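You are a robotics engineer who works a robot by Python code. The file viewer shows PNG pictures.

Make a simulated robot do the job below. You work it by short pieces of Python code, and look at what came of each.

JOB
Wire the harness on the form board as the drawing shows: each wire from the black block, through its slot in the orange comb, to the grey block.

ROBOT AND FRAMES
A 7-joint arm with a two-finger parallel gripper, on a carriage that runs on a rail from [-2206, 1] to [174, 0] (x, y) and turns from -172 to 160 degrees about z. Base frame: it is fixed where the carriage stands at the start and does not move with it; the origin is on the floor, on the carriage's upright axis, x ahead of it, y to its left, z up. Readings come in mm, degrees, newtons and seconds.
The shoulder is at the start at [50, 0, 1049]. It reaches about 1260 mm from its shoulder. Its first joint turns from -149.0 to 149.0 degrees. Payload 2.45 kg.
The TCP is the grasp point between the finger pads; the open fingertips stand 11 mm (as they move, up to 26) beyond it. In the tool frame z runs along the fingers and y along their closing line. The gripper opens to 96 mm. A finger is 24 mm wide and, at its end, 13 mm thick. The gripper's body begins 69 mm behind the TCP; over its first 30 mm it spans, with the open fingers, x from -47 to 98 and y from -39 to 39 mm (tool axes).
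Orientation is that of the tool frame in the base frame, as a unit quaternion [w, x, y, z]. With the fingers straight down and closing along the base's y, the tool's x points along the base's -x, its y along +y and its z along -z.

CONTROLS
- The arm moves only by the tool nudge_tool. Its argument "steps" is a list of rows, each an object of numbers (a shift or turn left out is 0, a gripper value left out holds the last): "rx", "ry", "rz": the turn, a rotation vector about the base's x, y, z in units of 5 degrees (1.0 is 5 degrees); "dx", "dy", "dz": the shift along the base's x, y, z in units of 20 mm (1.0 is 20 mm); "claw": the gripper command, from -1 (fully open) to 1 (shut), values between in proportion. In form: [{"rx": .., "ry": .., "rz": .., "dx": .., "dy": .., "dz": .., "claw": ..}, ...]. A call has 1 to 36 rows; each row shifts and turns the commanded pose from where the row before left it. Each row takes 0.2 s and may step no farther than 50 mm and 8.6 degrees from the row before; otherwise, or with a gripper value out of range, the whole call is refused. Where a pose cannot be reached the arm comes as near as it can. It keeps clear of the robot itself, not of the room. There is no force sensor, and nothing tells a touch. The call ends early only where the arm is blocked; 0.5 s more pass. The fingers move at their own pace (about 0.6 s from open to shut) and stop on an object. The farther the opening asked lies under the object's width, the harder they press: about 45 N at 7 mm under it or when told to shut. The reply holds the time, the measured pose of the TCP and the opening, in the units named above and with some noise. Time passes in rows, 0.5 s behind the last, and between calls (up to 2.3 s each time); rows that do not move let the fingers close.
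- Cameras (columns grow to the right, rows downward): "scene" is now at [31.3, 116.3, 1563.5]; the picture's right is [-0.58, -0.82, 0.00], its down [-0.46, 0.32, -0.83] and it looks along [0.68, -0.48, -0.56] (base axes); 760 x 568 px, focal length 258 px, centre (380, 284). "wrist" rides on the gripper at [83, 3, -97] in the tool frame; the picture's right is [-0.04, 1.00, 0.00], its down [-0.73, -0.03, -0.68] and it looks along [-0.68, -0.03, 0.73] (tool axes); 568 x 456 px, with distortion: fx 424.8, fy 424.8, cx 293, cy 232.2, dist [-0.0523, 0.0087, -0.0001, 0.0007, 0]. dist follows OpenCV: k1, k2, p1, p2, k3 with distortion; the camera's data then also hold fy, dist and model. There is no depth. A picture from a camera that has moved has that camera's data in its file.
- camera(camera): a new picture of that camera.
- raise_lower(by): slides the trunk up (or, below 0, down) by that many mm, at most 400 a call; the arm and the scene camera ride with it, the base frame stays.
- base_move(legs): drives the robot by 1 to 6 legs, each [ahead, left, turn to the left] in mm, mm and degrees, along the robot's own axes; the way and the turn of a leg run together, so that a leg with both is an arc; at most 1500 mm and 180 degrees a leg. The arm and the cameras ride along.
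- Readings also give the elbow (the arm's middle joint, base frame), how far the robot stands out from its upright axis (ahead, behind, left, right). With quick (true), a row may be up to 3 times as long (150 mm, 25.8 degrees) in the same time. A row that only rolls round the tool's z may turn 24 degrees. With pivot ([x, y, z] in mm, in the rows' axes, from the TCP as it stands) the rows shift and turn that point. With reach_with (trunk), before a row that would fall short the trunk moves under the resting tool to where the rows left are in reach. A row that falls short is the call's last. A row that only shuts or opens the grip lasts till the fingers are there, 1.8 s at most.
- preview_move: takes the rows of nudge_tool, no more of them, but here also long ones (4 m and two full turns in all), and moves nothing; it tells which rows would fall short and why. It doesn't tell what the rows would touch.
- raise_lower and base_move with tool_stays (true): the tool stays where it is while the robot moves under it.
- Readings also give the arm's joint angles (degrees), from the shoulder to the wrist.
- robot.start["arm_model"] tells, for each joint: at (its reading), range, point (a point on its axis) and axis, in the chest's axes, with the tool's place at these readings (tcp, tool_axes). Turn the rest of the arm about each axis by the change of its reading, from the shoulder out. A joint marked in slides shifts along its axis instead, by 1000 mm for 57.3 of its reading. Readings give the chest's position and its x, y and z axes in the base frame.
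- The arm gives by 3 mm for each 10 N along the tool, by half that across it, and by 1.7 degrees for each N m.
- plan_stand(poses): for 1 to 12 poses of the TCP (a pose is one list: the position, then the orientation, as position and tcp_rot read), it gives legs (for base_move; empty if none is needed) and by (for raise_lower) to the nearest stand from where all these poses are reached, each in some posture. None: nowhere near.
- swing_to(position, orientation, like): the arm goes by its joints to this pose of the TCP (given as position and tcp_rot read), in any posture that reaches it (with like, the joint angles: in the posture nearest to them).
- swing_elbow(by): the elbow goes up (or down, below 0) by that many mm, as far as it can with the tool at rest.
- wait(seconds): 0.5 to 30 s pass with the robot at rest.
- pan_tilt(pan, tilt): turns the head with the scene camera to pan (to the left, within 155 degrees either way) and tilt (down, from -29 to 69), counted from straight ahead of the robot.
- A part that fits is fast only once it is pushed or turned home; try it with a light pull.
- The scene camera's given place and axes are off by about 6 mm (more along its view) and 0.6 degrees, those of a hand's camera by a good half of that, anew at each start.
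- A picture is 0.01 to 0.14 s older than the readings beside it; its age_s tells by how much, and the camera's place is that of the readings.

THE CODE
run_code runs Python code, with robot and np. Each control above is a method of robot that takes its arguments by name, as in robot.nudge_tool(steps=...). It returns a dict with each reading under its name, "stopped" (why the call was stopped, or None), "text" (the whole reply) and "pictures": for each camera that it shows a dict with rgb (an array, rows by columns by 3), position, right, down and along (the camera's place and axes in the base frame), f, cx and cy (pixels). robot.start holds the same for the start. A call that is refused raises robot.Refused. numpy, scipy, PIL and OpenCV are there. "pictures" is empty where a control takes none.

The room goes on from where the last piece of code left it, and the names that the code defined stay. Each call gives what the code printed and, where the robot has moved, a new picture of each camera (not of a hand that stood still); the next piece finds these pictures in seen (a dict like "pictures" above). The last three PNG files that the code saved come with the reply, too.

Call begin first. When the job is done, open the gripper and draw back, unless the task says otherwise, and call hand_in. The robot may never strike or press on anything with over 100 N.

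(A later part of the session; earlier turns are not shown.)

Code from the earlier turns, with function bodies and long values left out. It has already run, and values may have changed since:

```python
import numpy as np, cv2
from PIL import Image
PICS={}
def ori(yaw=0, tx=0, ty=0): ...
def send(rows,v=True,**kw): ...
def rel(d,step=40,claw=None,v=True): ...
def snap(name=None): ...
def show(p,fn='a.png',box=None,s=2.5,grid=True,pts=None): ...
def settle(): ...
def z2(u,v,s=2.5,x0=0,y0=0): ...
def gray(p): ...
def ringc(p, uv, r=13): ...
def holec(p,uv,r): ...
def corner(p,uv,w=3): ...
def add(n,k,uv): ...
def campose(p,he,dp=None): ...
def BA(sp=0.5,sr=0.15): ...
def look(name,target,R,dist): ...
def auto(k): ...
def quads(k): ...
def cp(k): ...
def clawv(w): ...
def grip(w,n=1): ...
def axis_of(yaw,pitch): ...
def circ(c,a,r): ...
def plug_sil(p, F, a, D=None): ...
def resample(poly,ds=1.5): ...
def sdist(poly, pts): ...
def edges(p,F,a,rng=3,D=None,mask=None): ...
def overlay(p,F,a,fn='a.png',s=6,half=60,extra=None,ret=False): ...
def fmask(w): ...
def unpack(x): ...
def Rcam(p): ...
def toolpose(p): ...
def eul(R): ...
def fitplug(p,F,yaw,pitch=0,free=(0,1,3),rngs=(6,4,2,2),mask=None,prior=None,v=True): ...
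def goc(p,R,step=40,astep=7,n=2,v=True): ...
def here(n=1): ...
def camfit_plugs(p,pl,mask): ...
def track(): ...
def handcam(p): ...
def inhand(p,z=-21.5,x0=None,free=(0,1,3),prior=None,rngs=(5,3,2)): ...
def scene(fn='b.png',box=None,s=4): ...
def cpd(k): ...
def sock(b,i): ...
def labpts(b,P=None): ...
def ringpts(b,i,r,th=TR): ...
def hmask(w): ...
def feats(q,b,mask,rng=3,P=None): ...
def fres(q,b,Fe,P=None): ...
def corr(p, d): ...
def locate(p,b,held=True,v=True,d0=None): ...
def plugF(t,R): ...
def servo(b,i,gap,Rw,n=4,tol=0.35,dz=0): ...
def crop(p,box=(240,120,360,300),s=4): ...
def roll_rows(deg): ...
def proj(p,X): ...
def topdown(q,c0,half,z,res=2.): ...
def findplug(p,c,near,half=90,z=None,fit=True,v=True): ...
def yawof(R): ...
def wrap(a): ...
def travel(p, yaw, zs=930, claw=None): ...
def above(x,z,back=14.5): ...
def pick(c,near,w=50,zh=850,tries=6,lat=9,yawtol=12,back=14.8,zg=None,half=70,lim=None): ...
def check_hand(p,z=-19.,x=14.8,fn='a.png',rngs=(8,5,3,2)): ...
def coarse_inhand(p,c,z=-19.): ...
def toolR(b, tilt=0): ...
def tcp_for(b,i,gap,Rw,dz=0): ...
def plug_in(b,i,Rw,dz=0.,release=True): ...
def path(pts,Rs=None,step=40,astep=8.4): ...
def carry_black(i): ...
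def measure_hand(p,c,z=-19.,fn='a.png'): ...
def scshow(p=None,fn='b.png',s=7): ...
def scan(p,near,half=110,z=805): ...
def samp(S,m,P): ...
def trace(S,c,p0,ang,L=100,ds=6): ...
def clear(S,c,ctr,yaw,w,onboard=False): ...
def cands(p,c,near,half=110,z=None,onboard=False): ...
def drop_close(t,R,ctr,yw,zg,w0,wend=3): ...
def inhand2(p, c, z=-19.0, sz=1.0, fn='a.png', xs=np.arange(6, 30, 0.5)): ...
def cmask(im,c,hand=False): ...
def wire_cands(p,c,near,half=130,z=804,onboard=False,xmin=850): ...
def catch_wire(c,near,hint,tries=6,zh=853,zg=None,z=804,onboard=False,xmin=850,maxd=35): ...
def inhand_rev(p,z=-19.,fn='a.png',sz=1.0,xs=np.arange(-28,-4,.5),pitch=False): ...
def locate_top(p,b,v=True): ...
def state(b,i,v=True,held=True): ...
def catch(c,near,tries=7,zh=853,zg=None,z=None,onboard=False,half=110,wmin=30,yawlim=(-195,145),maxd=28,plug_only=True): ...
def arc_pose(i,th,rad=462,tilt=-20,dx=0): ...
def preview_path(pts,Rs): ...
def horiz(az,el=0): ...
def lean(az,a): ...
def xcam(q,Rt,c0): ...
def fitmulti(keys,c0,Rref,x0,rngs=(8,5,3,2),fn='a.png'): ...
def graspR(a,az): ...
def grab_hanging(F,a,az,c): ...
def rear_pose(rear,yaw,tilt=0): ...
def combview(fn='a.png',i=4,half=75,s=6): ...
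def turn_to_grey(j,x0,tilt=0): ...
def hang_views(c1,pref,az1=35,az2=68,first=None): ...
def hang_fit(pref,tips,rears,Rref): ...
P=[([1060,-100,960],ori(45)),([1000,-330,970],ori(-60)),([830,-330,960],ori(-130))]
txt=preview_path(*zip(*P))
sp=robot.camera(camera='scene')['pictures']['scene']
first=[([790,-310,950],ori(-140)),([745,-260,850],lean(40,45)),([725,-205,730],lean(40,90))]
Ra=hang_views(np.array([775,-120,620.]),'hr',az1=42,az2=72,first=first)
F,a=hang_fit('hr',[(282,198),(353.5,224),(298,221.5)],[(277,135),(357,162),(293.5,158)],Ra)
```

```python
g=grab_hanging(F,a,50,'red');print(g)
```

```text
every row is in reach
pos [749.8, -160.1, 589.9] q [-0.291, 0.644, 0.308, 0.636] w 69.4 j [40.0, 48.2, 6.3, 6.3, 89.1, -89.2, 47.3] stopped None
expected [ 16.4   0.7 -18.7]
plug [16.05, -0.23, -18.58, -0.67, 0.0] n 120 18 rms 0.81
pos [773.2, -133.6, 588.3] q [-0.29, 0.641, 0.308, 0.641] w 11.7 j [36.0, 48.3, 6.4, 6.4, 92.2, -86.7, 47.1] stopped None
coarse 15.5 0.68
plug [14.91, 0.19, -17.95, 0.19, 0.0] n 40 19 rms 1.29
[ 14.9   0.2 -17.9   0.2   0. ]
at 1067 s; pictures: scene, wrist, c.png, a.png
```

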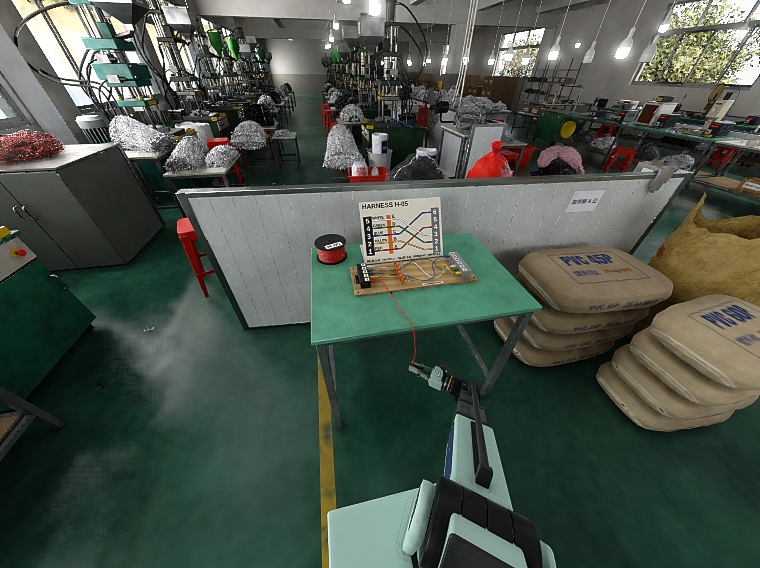

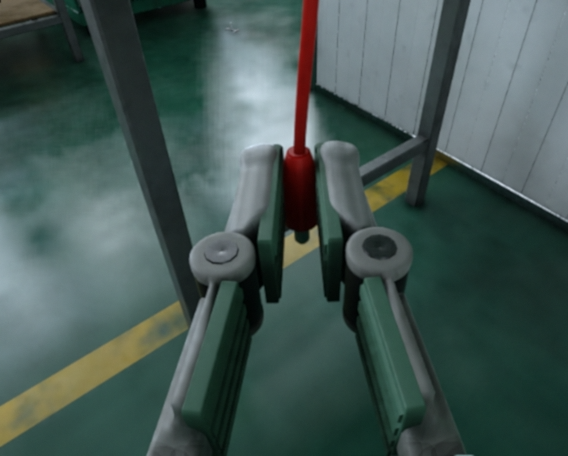

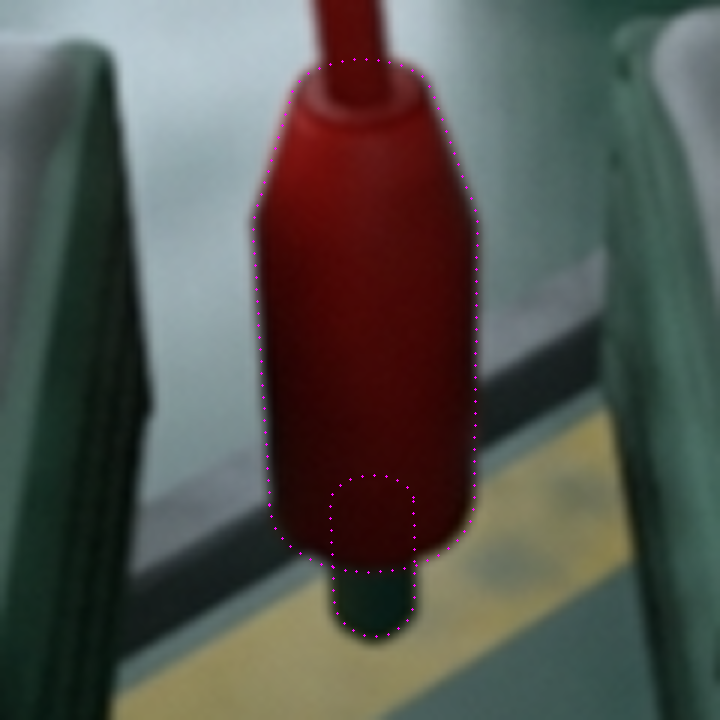

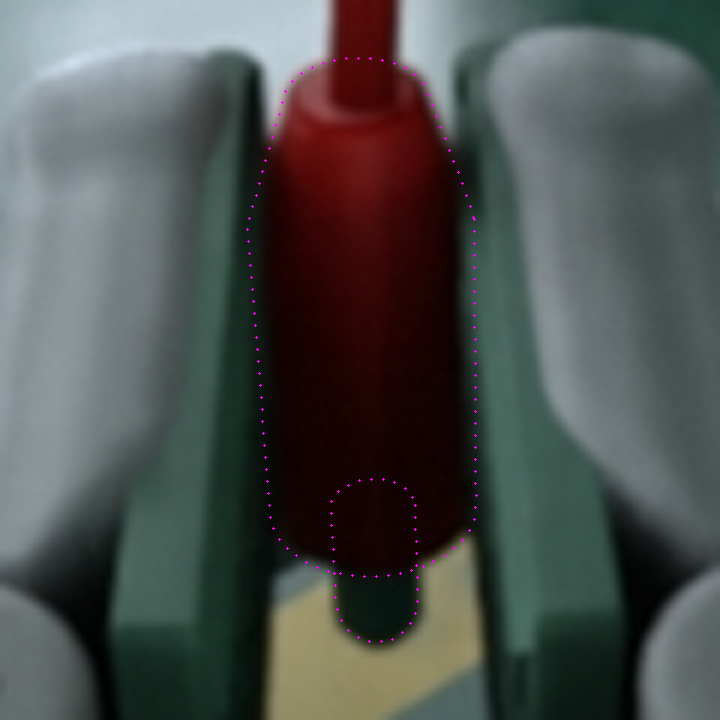

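```python
G=np.array([15.2,0.25,-18.4,0,0]);xs=sock('K',1)[0]
P=[([760,-160,640],lean(50,90)),([750,-230,750],lean(50,80)),([750,-255,850],lean(48,45)),([780,-260,950],ori(-130)),([890,-255,1100],ori(-90,ty=-8)),([980,-245,1200],ori(-30,ty=-15)),rear_pose([xs,-245,1205],40,-18),rear_pose([xs+10,-250,1205],90,-20)]
txt=preview_path(*zip(*P));print(txt)
for q,_ in P: print(np.linalg.norm(np.array(q)-[xs,-22,837]).round())
if 'every row' in txt:
    path(*zip(*P),step=18,astep=6)
    settle();combview('a.png',1)
```

```text
every row is in reach
402.0
402.0
406.0
401.0
401.0
438.0
444.0
442.0
pos [1088.3, -238.5, 1223.6] q [0.122, -0.696, 0.697, -0.122] w 11.7 j [16.8, 114.7, 12.9, 12.9, 5.7, -95.5, -105.0] stopped None
at 1082 s; pictures: scene, wrist, a.png
```

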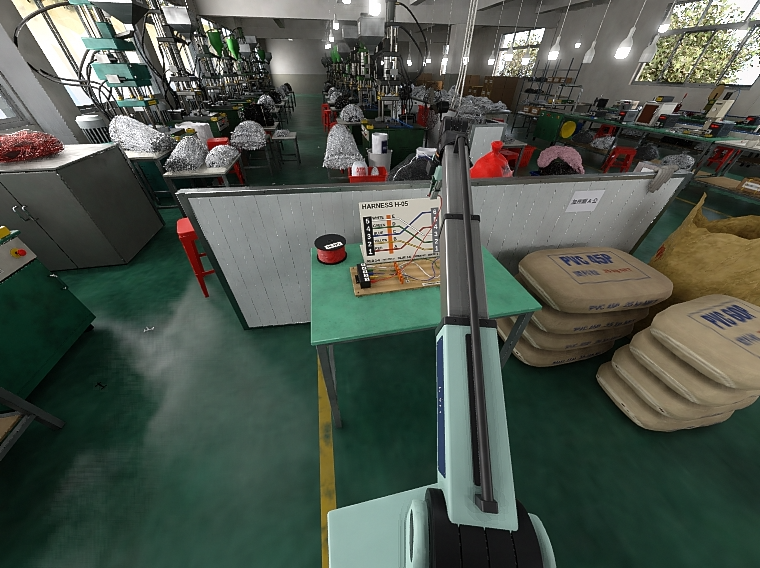

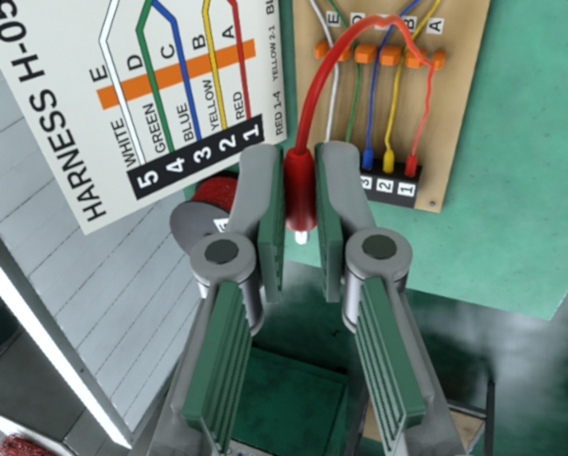

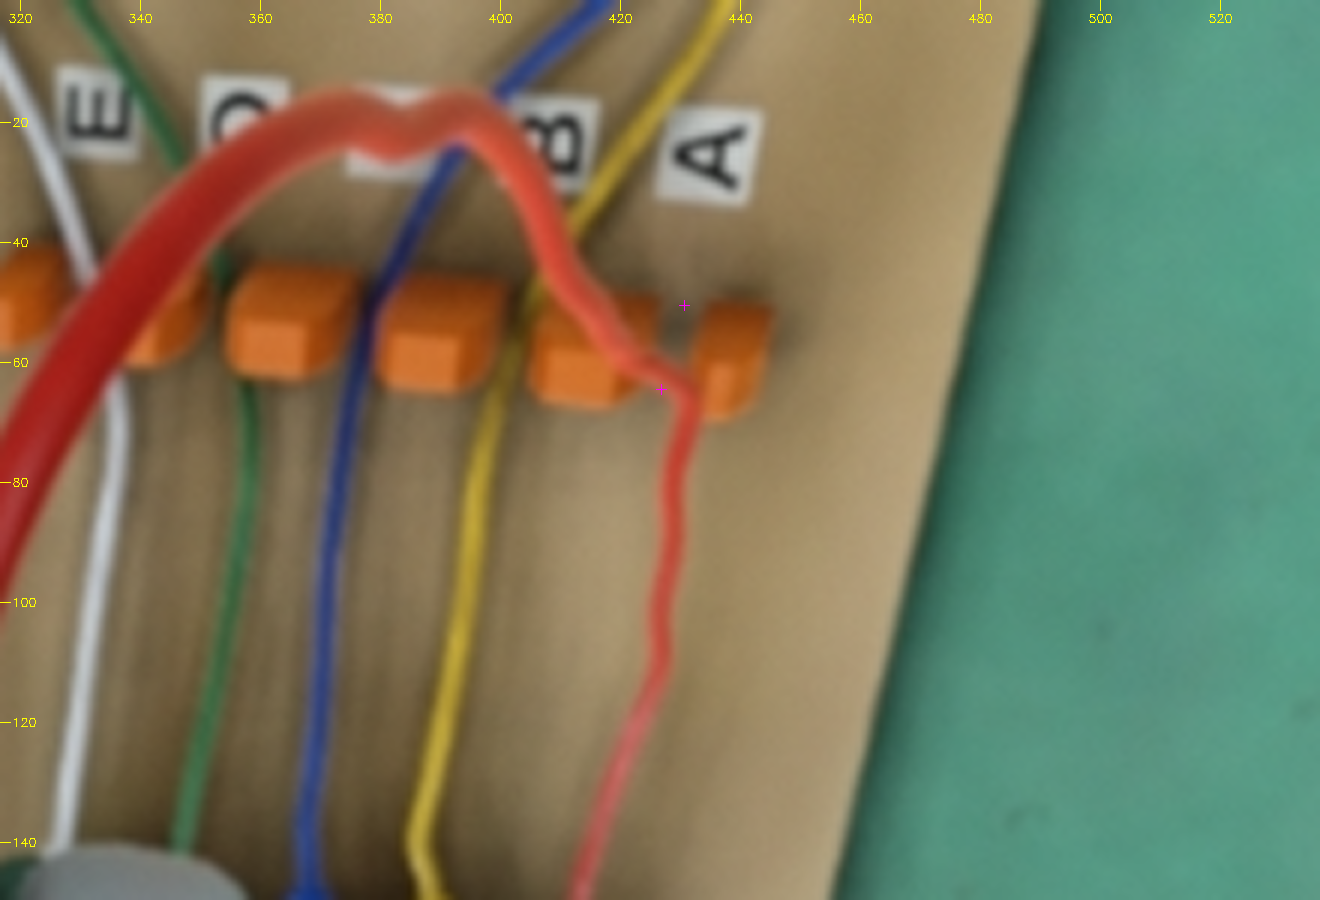

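```python
P=[rear_pose([xs+20,-310,1160],90,-22)]
txt=preview_path(*zip(*P));print(txt)
if 'every row' in txt:
    path(*zip(*P),step=10,astep=4)
    settle();settle();combview('a.png',1);scshow(robot.camera(camera='scene')['pictures']['scene'],'b.png')
```

```text
every row is in reach
pos [1095.2, -298.4, 1176.9] q [0.133, -0.693, 0.695, -0.135] w 11.7 j [20.6, 111.4, 12.9, 12.9, 7.4, -90.7, -108.9] stopped None
at 1085 s; pictures: scene, wrist, a.png, b.png
```

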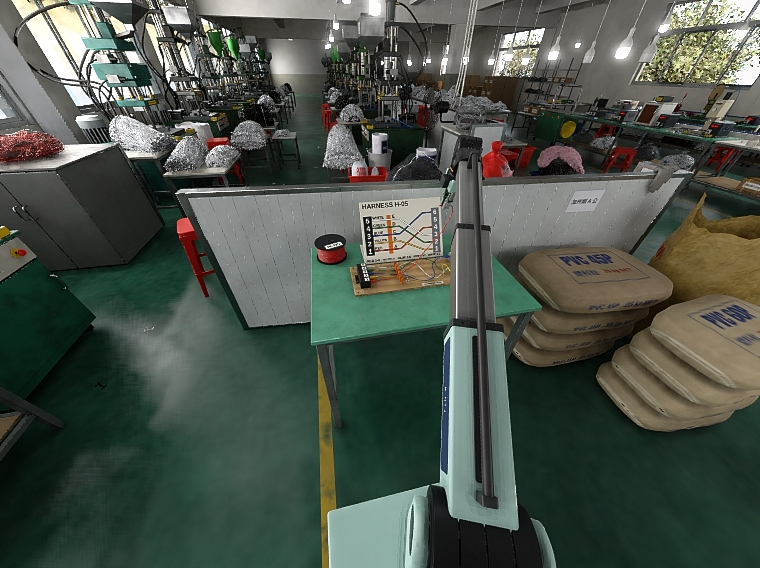

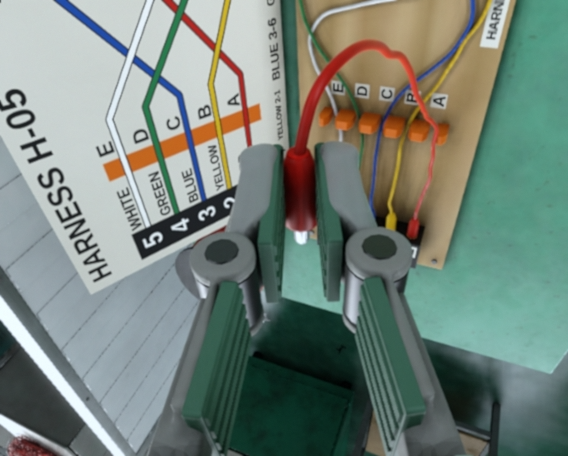

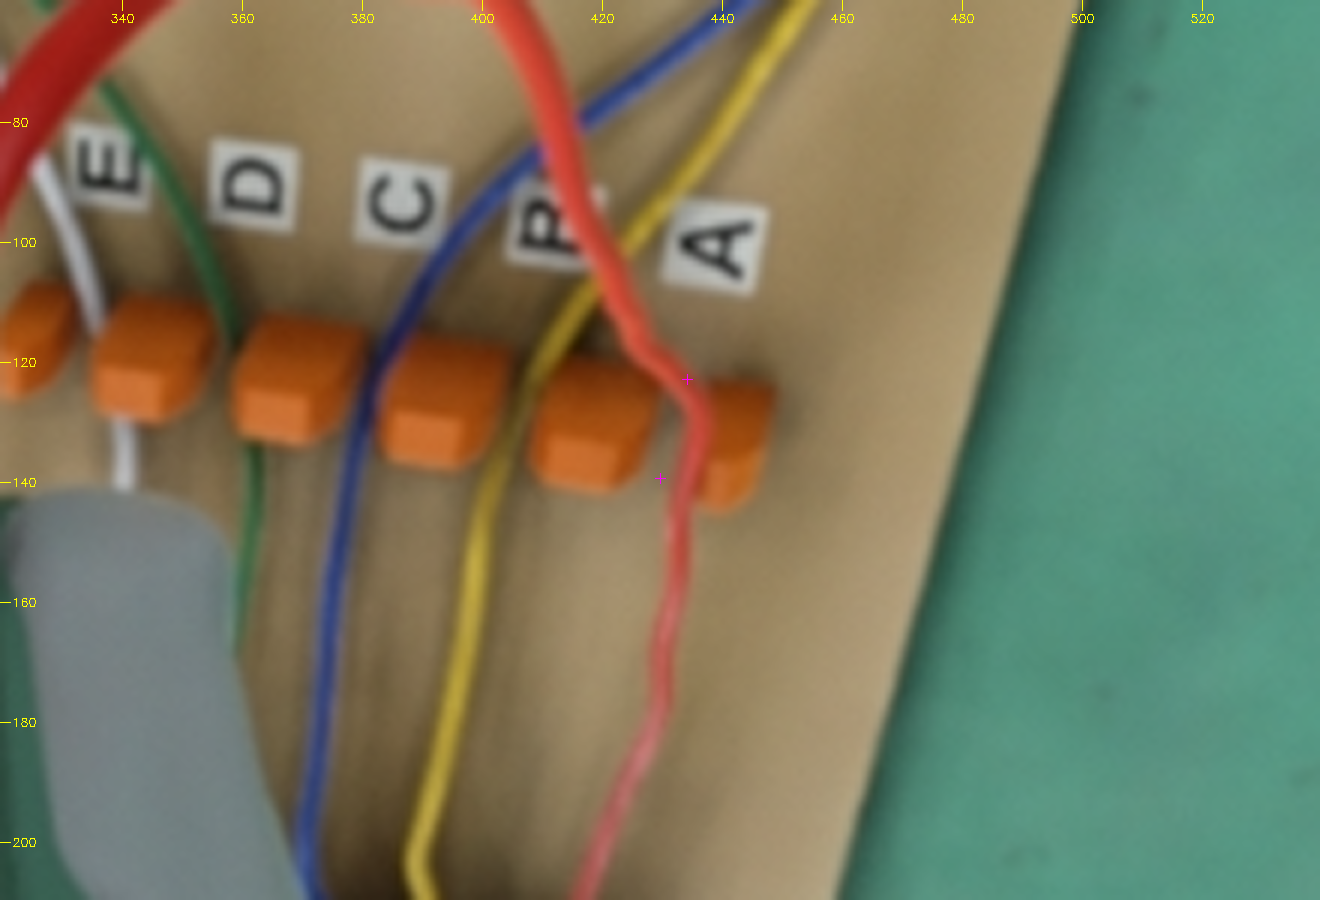

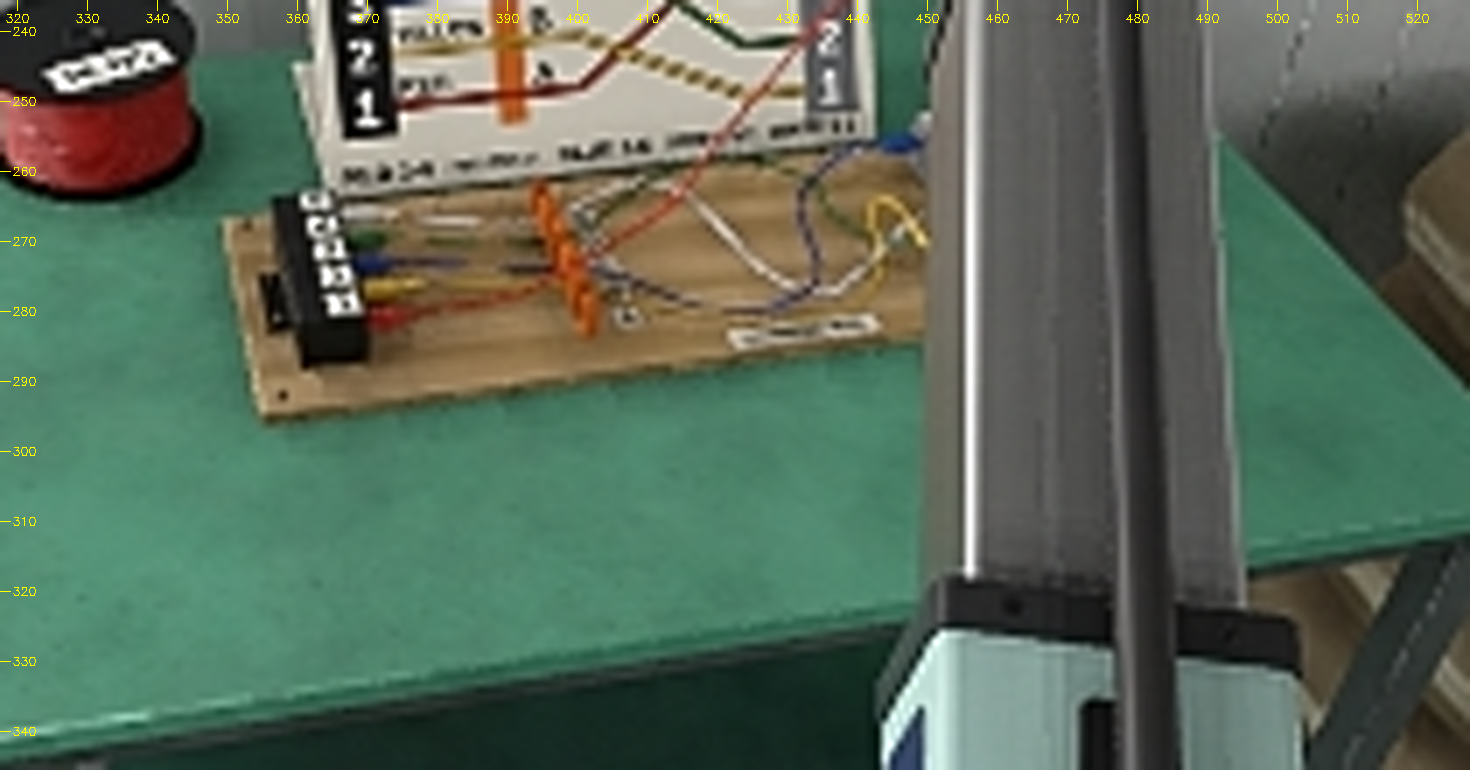

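```python
P=[rear_pose([xs+42,-315,1155],90,-22),rear_pose([xs+45,-342,1120],90,-25)]
txt=preview_path(*zip(*P));print(txt)
if 'every row' in txt:
    path(*zip(*P),step=8,astep=4)
    settle();settle();combview('a.png',1);scshow(robot.camera(camera='scene')['pictures']['scene'],'b.png')
```

```text
every row is in reach
pos [1119.4, -328.9, 1137.1] q [0.156, -0.689, 0.691, -0.154] w 11.7 j [22.3, 108.2, 13.0, 13.0, 9.4, -84.5, -111.0] stopped None
at 1089 s; pictures: scene, wrist, a.png, b.png
```

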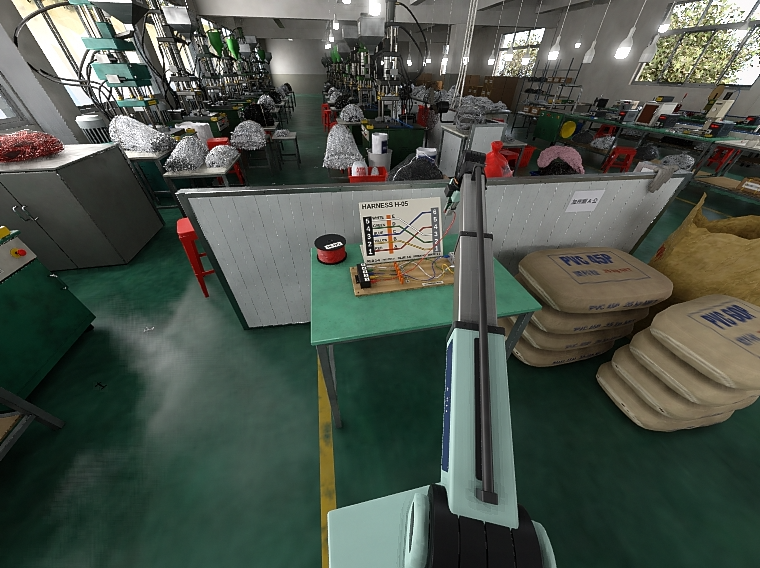

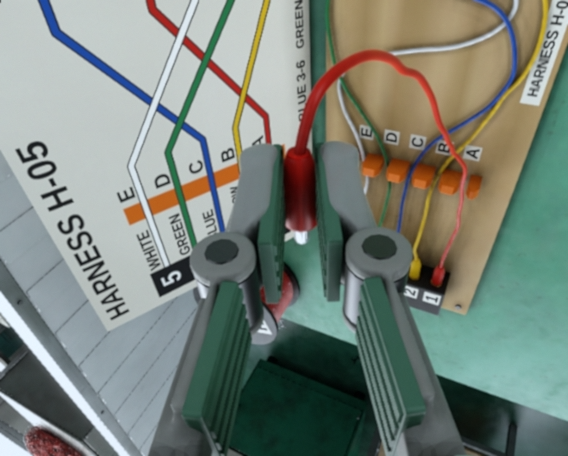

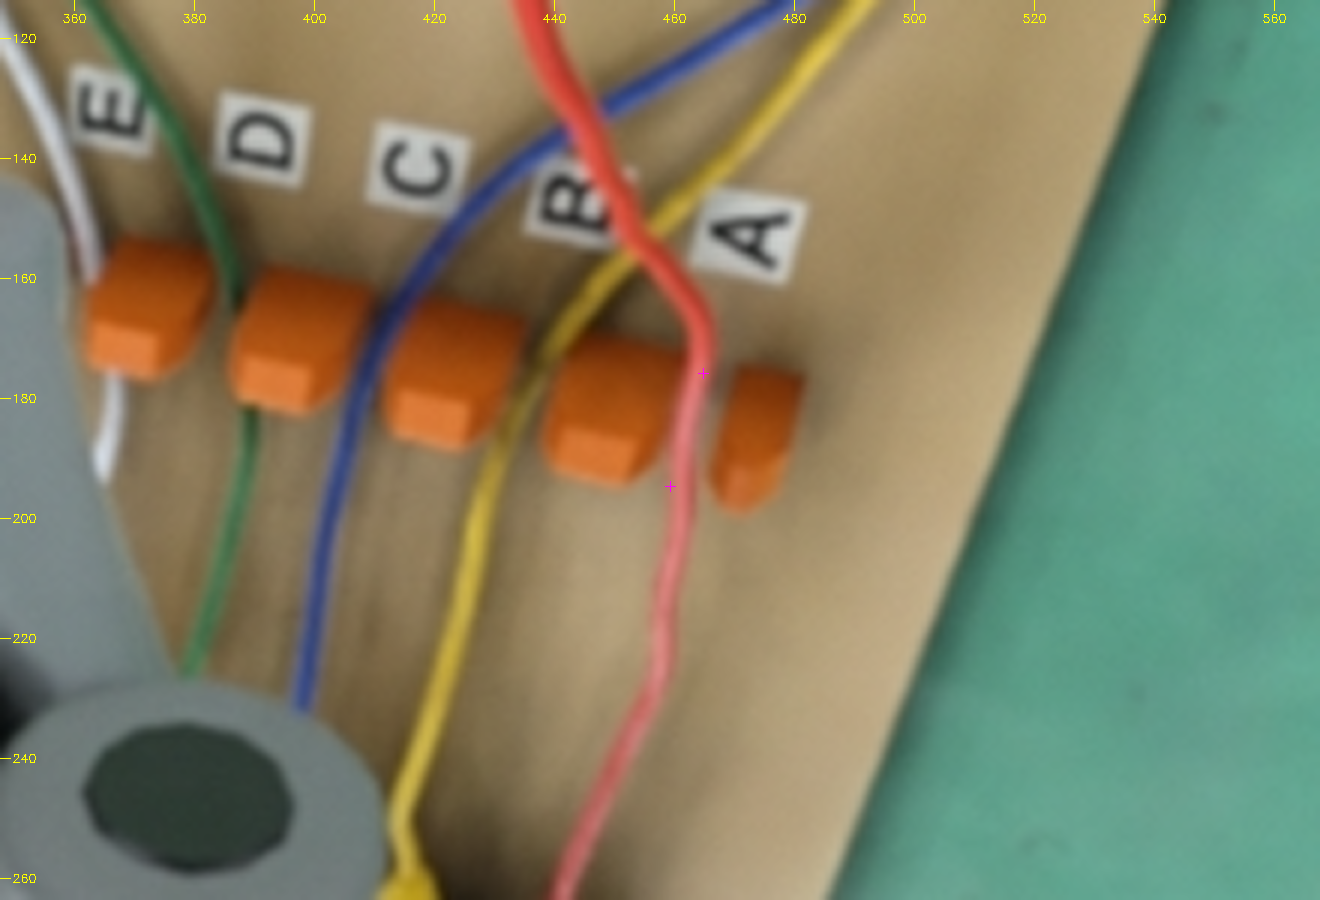

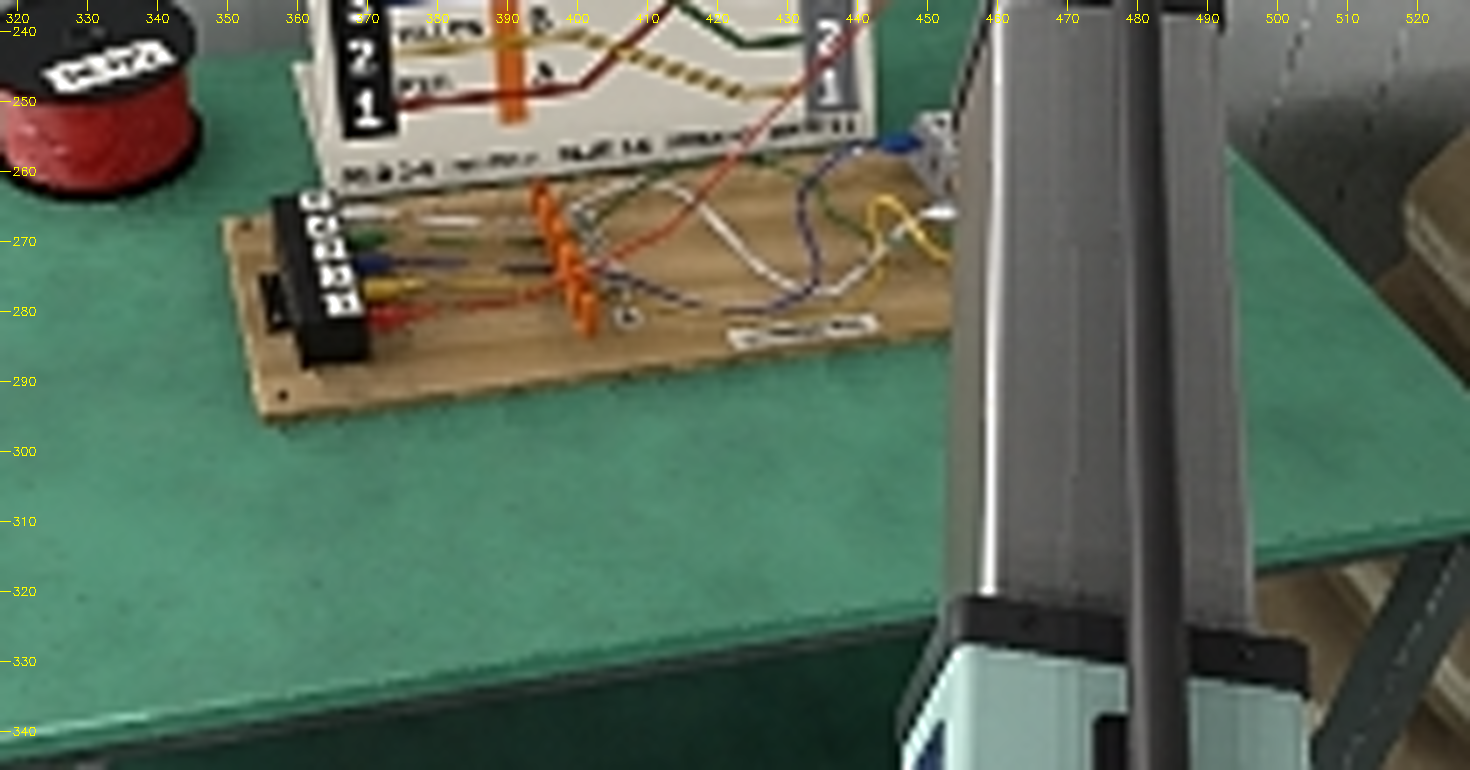

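```python
P=[rear_pose([xs+55,-352,1078],90,-25),rear_pose([xs+60,-358,1040],90,-25)]
txt=preview_path(*zip(*P));print(txt)
if 'every row' in txt:
    path(*zip(*P),step=7,astep=4)
    settle();combview('a.png',1);scshow(robot.camera(camera='scene')['pictures']['scene'],'b.png')
```

```text
every row is in reach
pos [1134.8, -347.9, 1057.7] q [-0.154, 0.692, -0.689, 0.151] w 11.3 j [23.0, 103.0, 13.1, 13.1, 9.9, -80.1, -113.0] stopped None
at 1092 s; pictures: scene, wrist, a.png, b.png
```

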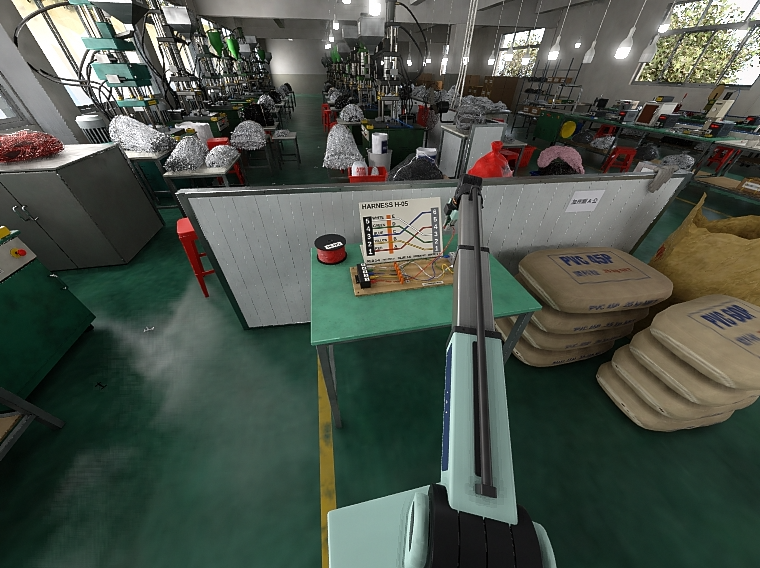

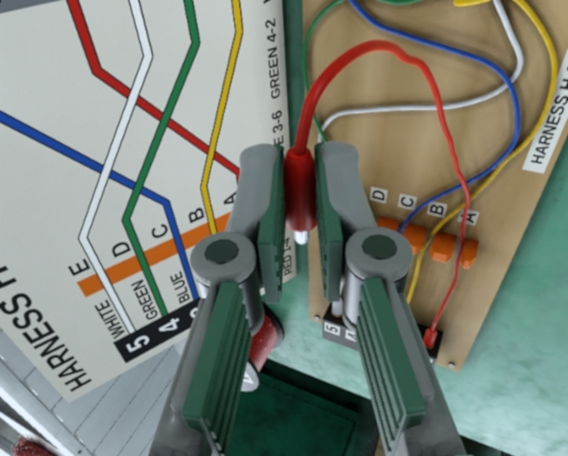

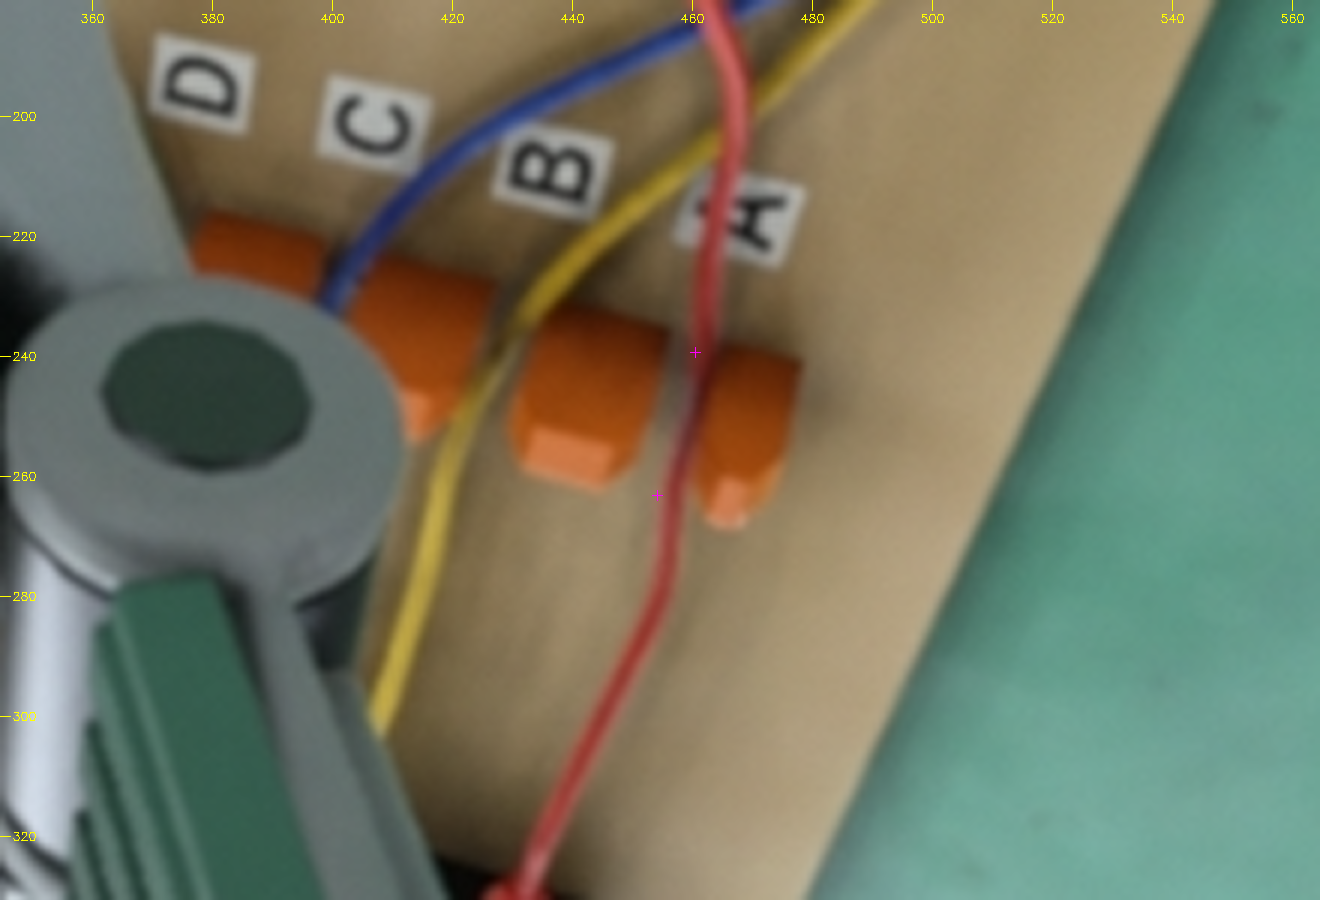

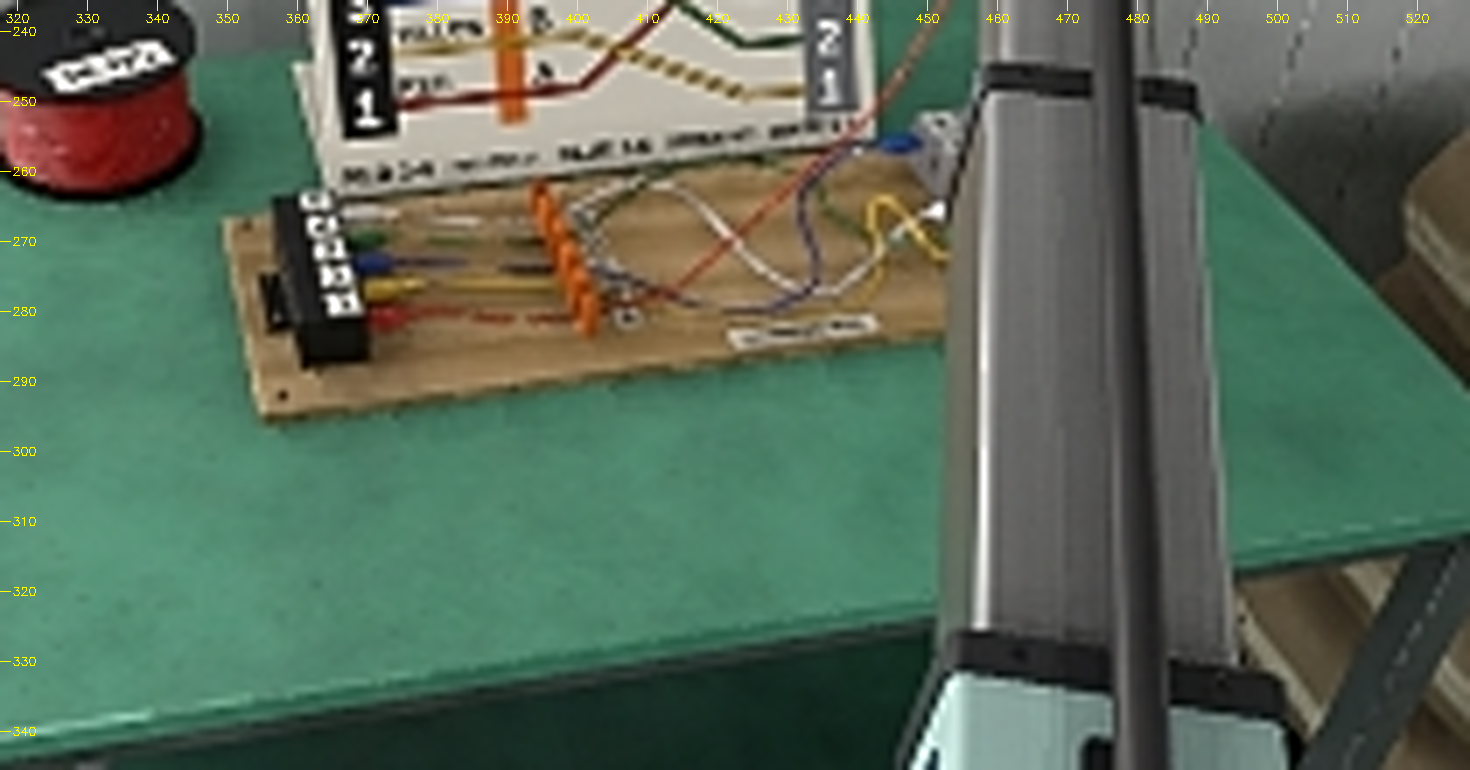

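```python
Rw=toolR('G',-3);tg=tcp_for('G',4,24,Rw,2);print(tg)
P=[rear_pose([1170,-360,980],90,-22),rear_pose([1178,-370,962],45,-18),rear_pose([1182,-390,948],0,-14),rear_pose([1180,-415,935],-50,-12),rear_pose([1165,-415,920],-90,-8),([tg[0]+3,tg[1]+3,895],Rw),(tg,Rw)]
txt=preview_path(*zip(*P));print(txt)
if 'every row' in txt:
    path(*zip(*P),step=11,astep=5)
    p=snap('rg');show(p,'c.png',s=2);g=inhand2(p,'red',-18.4,xs=np.arange(10,20,.5),fn='a.png');state('G',4)
    scshow(robot.camera(camera='scene')['pictures']['scene'],'b.png')
```

```text
[1152.1 -385.2  857.8]
every row is in reach
pos [1152.5, -383.2, 857.4] q [0.017, 0.708, 0.706, 0.02] w 11.3 j [22.8, 91.6, 15.4, 15.4, 1.5, -88.9, 67.4] stopped None
coarse 15.5 0.27
plug [13.8, 0.36, -16.49, 0.23, 0.0] n 51 19 rms 1.89
F-sock [0.15, 25.53, 1.02] axis [-0.002, -1.0, -0.007] nf 4 11 d [ 1.1 -0.  -0.3] w 11.3
at 1105 s; pictures: scene, wrist, c.png, a.png, b.png
```

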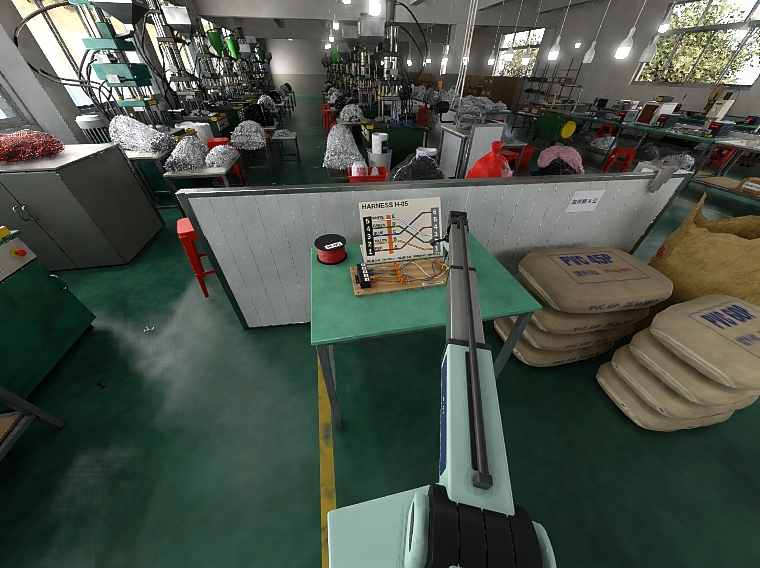

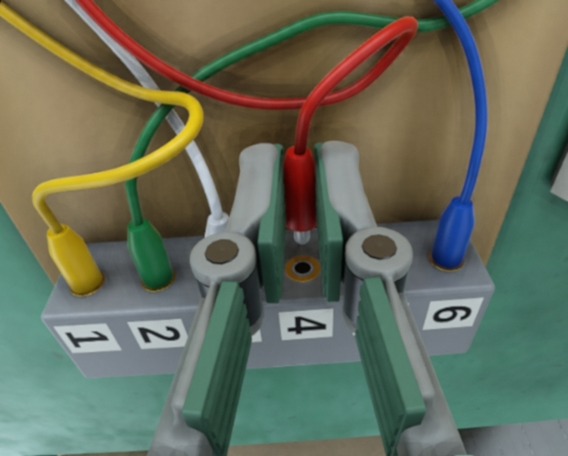

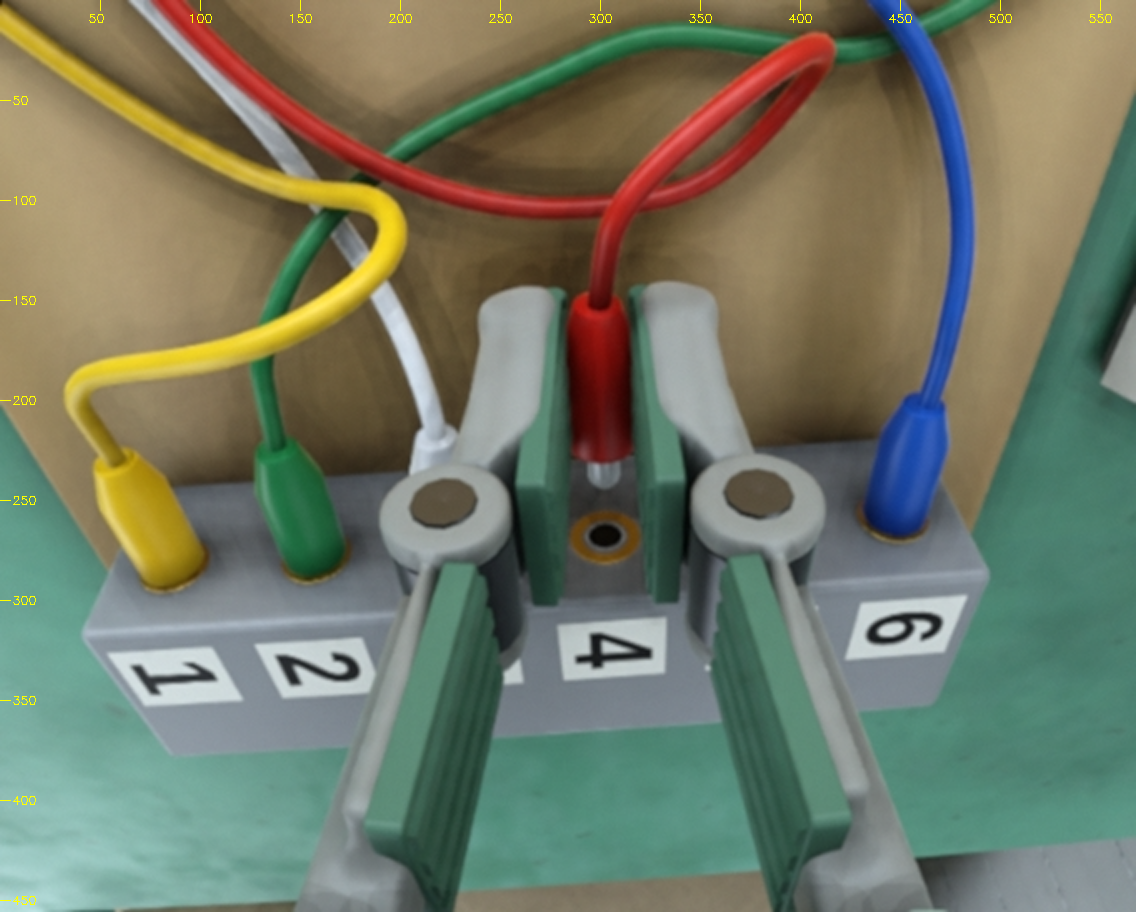

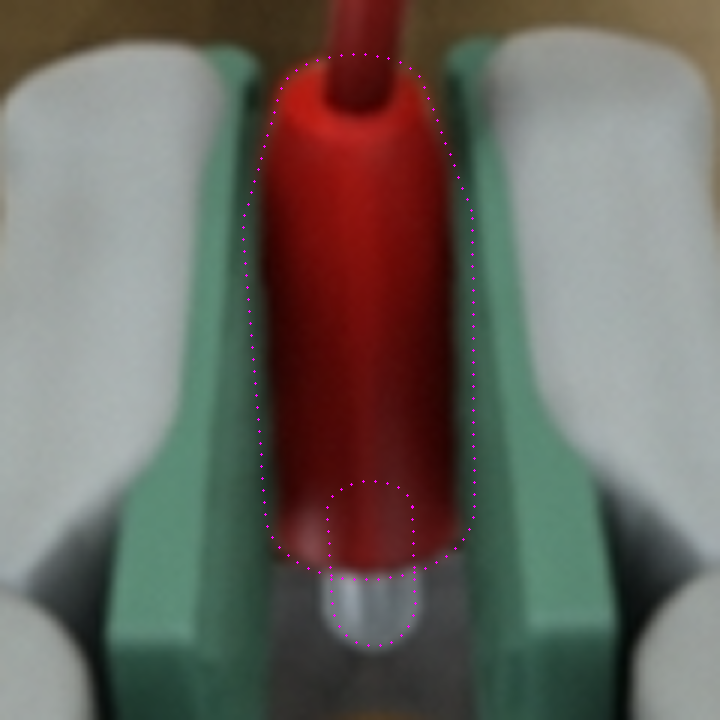

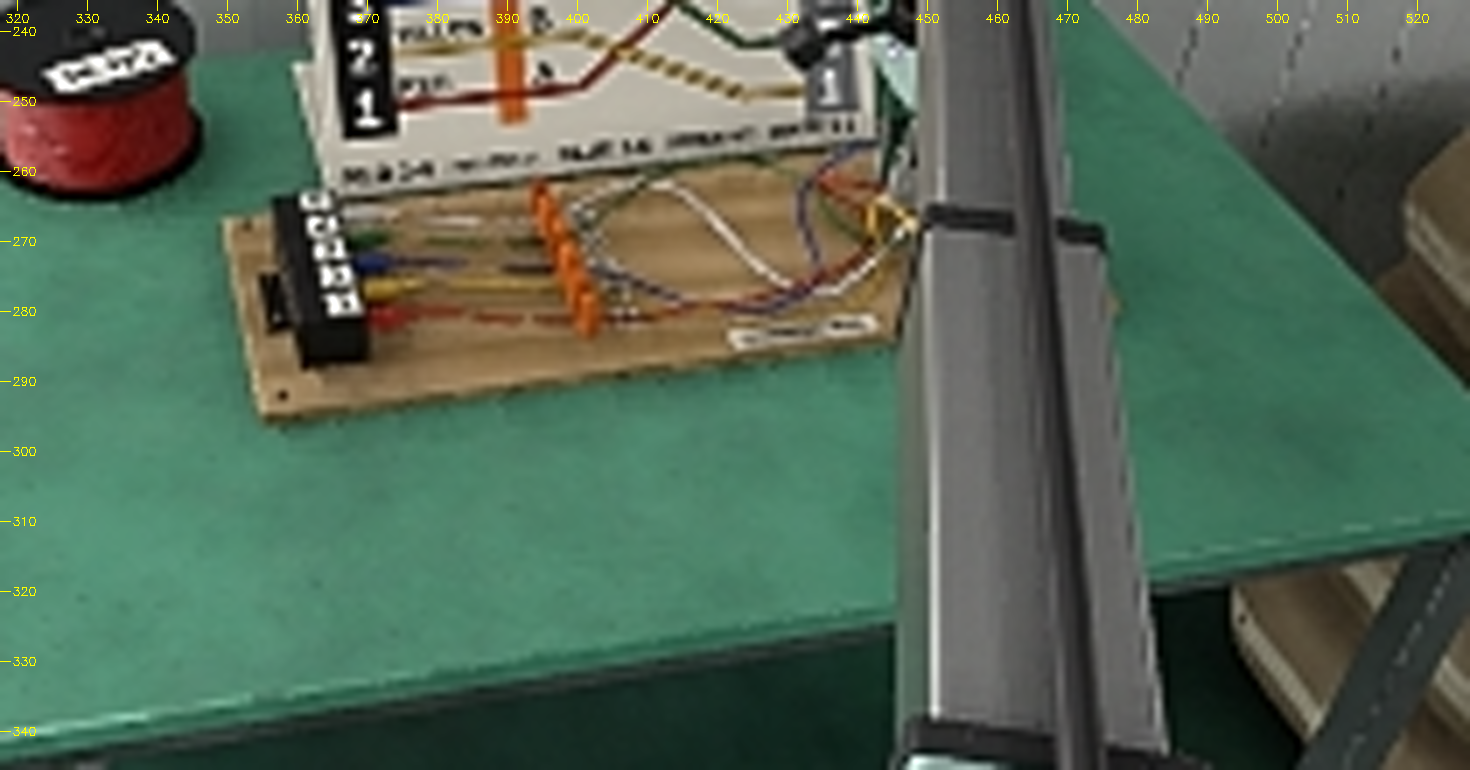

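```python
ims=[]
for k in('hgrip','rg'):
    p=PICS[k];h=handcam(p);b,pin=plug_sil(h,G[:3],axis_of(0,0))
    show(p,'a.png',box=(260,130,340,260),s=8,pts=None);im=np.array(Image.open('a.png'))
    for u,v in np.vstack([resample(b)[0],resample(pin)[0]]): cv2.circle(im,(int((u-260+.5)*8),int((v-130+.5)*8)),1,(255,0,255),-1)
    ims.append(im)
Image.fromarray(np.hstack(ims)).save('a.png')
```

```text
at 1105 s; pictures: a.png
```

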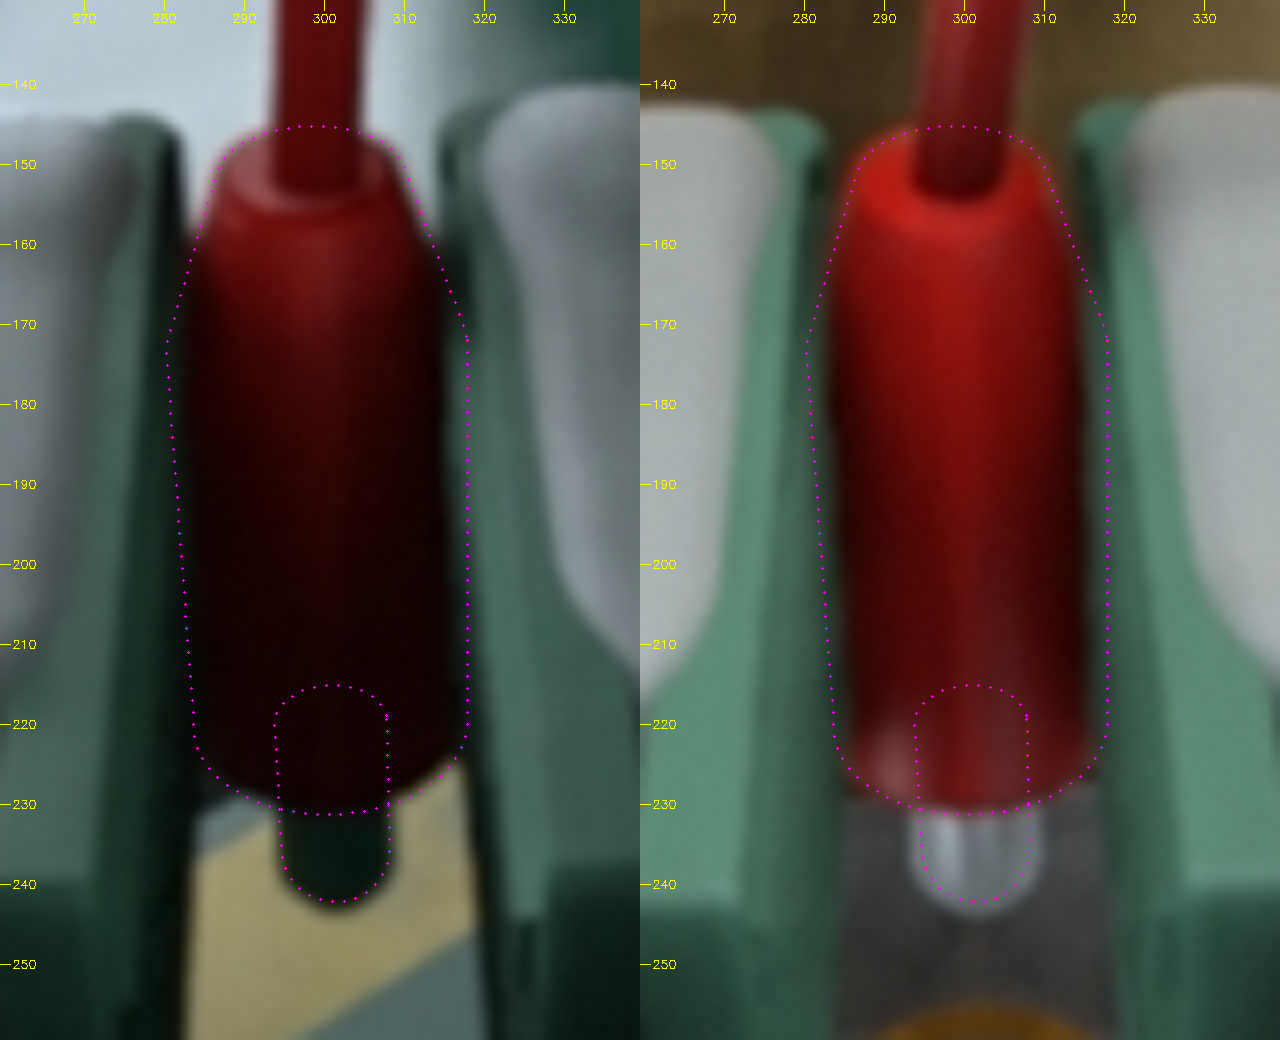

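```python
G=np.array([15.1,0.25,-18.2,0,0]);Rw=toolR('G',-3)
ok=plug_in('G',4,Rw,dz=-.6)
```

```text
F-sock [0.14, 25.65, 1.24] axis [-0.002, -1.0, -0.007] nf 4 11 d [ 1.1  0.  -0.3] w 11.3
F-sock [-0.48, 12.81, -0.01] axis [-0.003, -1.0, 0.003] nf 4 11 d [ 1.2  0.8 -0.2] w 11.3
F-sock [0.48, 12.56, -0.95] axis [-0.003, -1.0, 0.003] nf 4 10 d [ 1.1  1.1 -0.3] w 11.3
F-sock [0.08, 7.14, -1.37] axis [-0.003, -1.0, 0.0] nf 5 11 d [-0.2  1.3 -1. ] w 11.3
F-sock [0.09, -0.22, -1.4] axis [-0.002, -1.0, -0.006] nf 4 12 d [ 0.6  1.8 -0.1] w 11.3
F-sock [0.1, -0.35, -1.45] axis [-0.003, -1.0, 0.001] nf 4 12 d [-0.   0.8 -0.1] w 11.3
seated 1112.5
at 1112 s; pictures: scene, wrist, b.png
```

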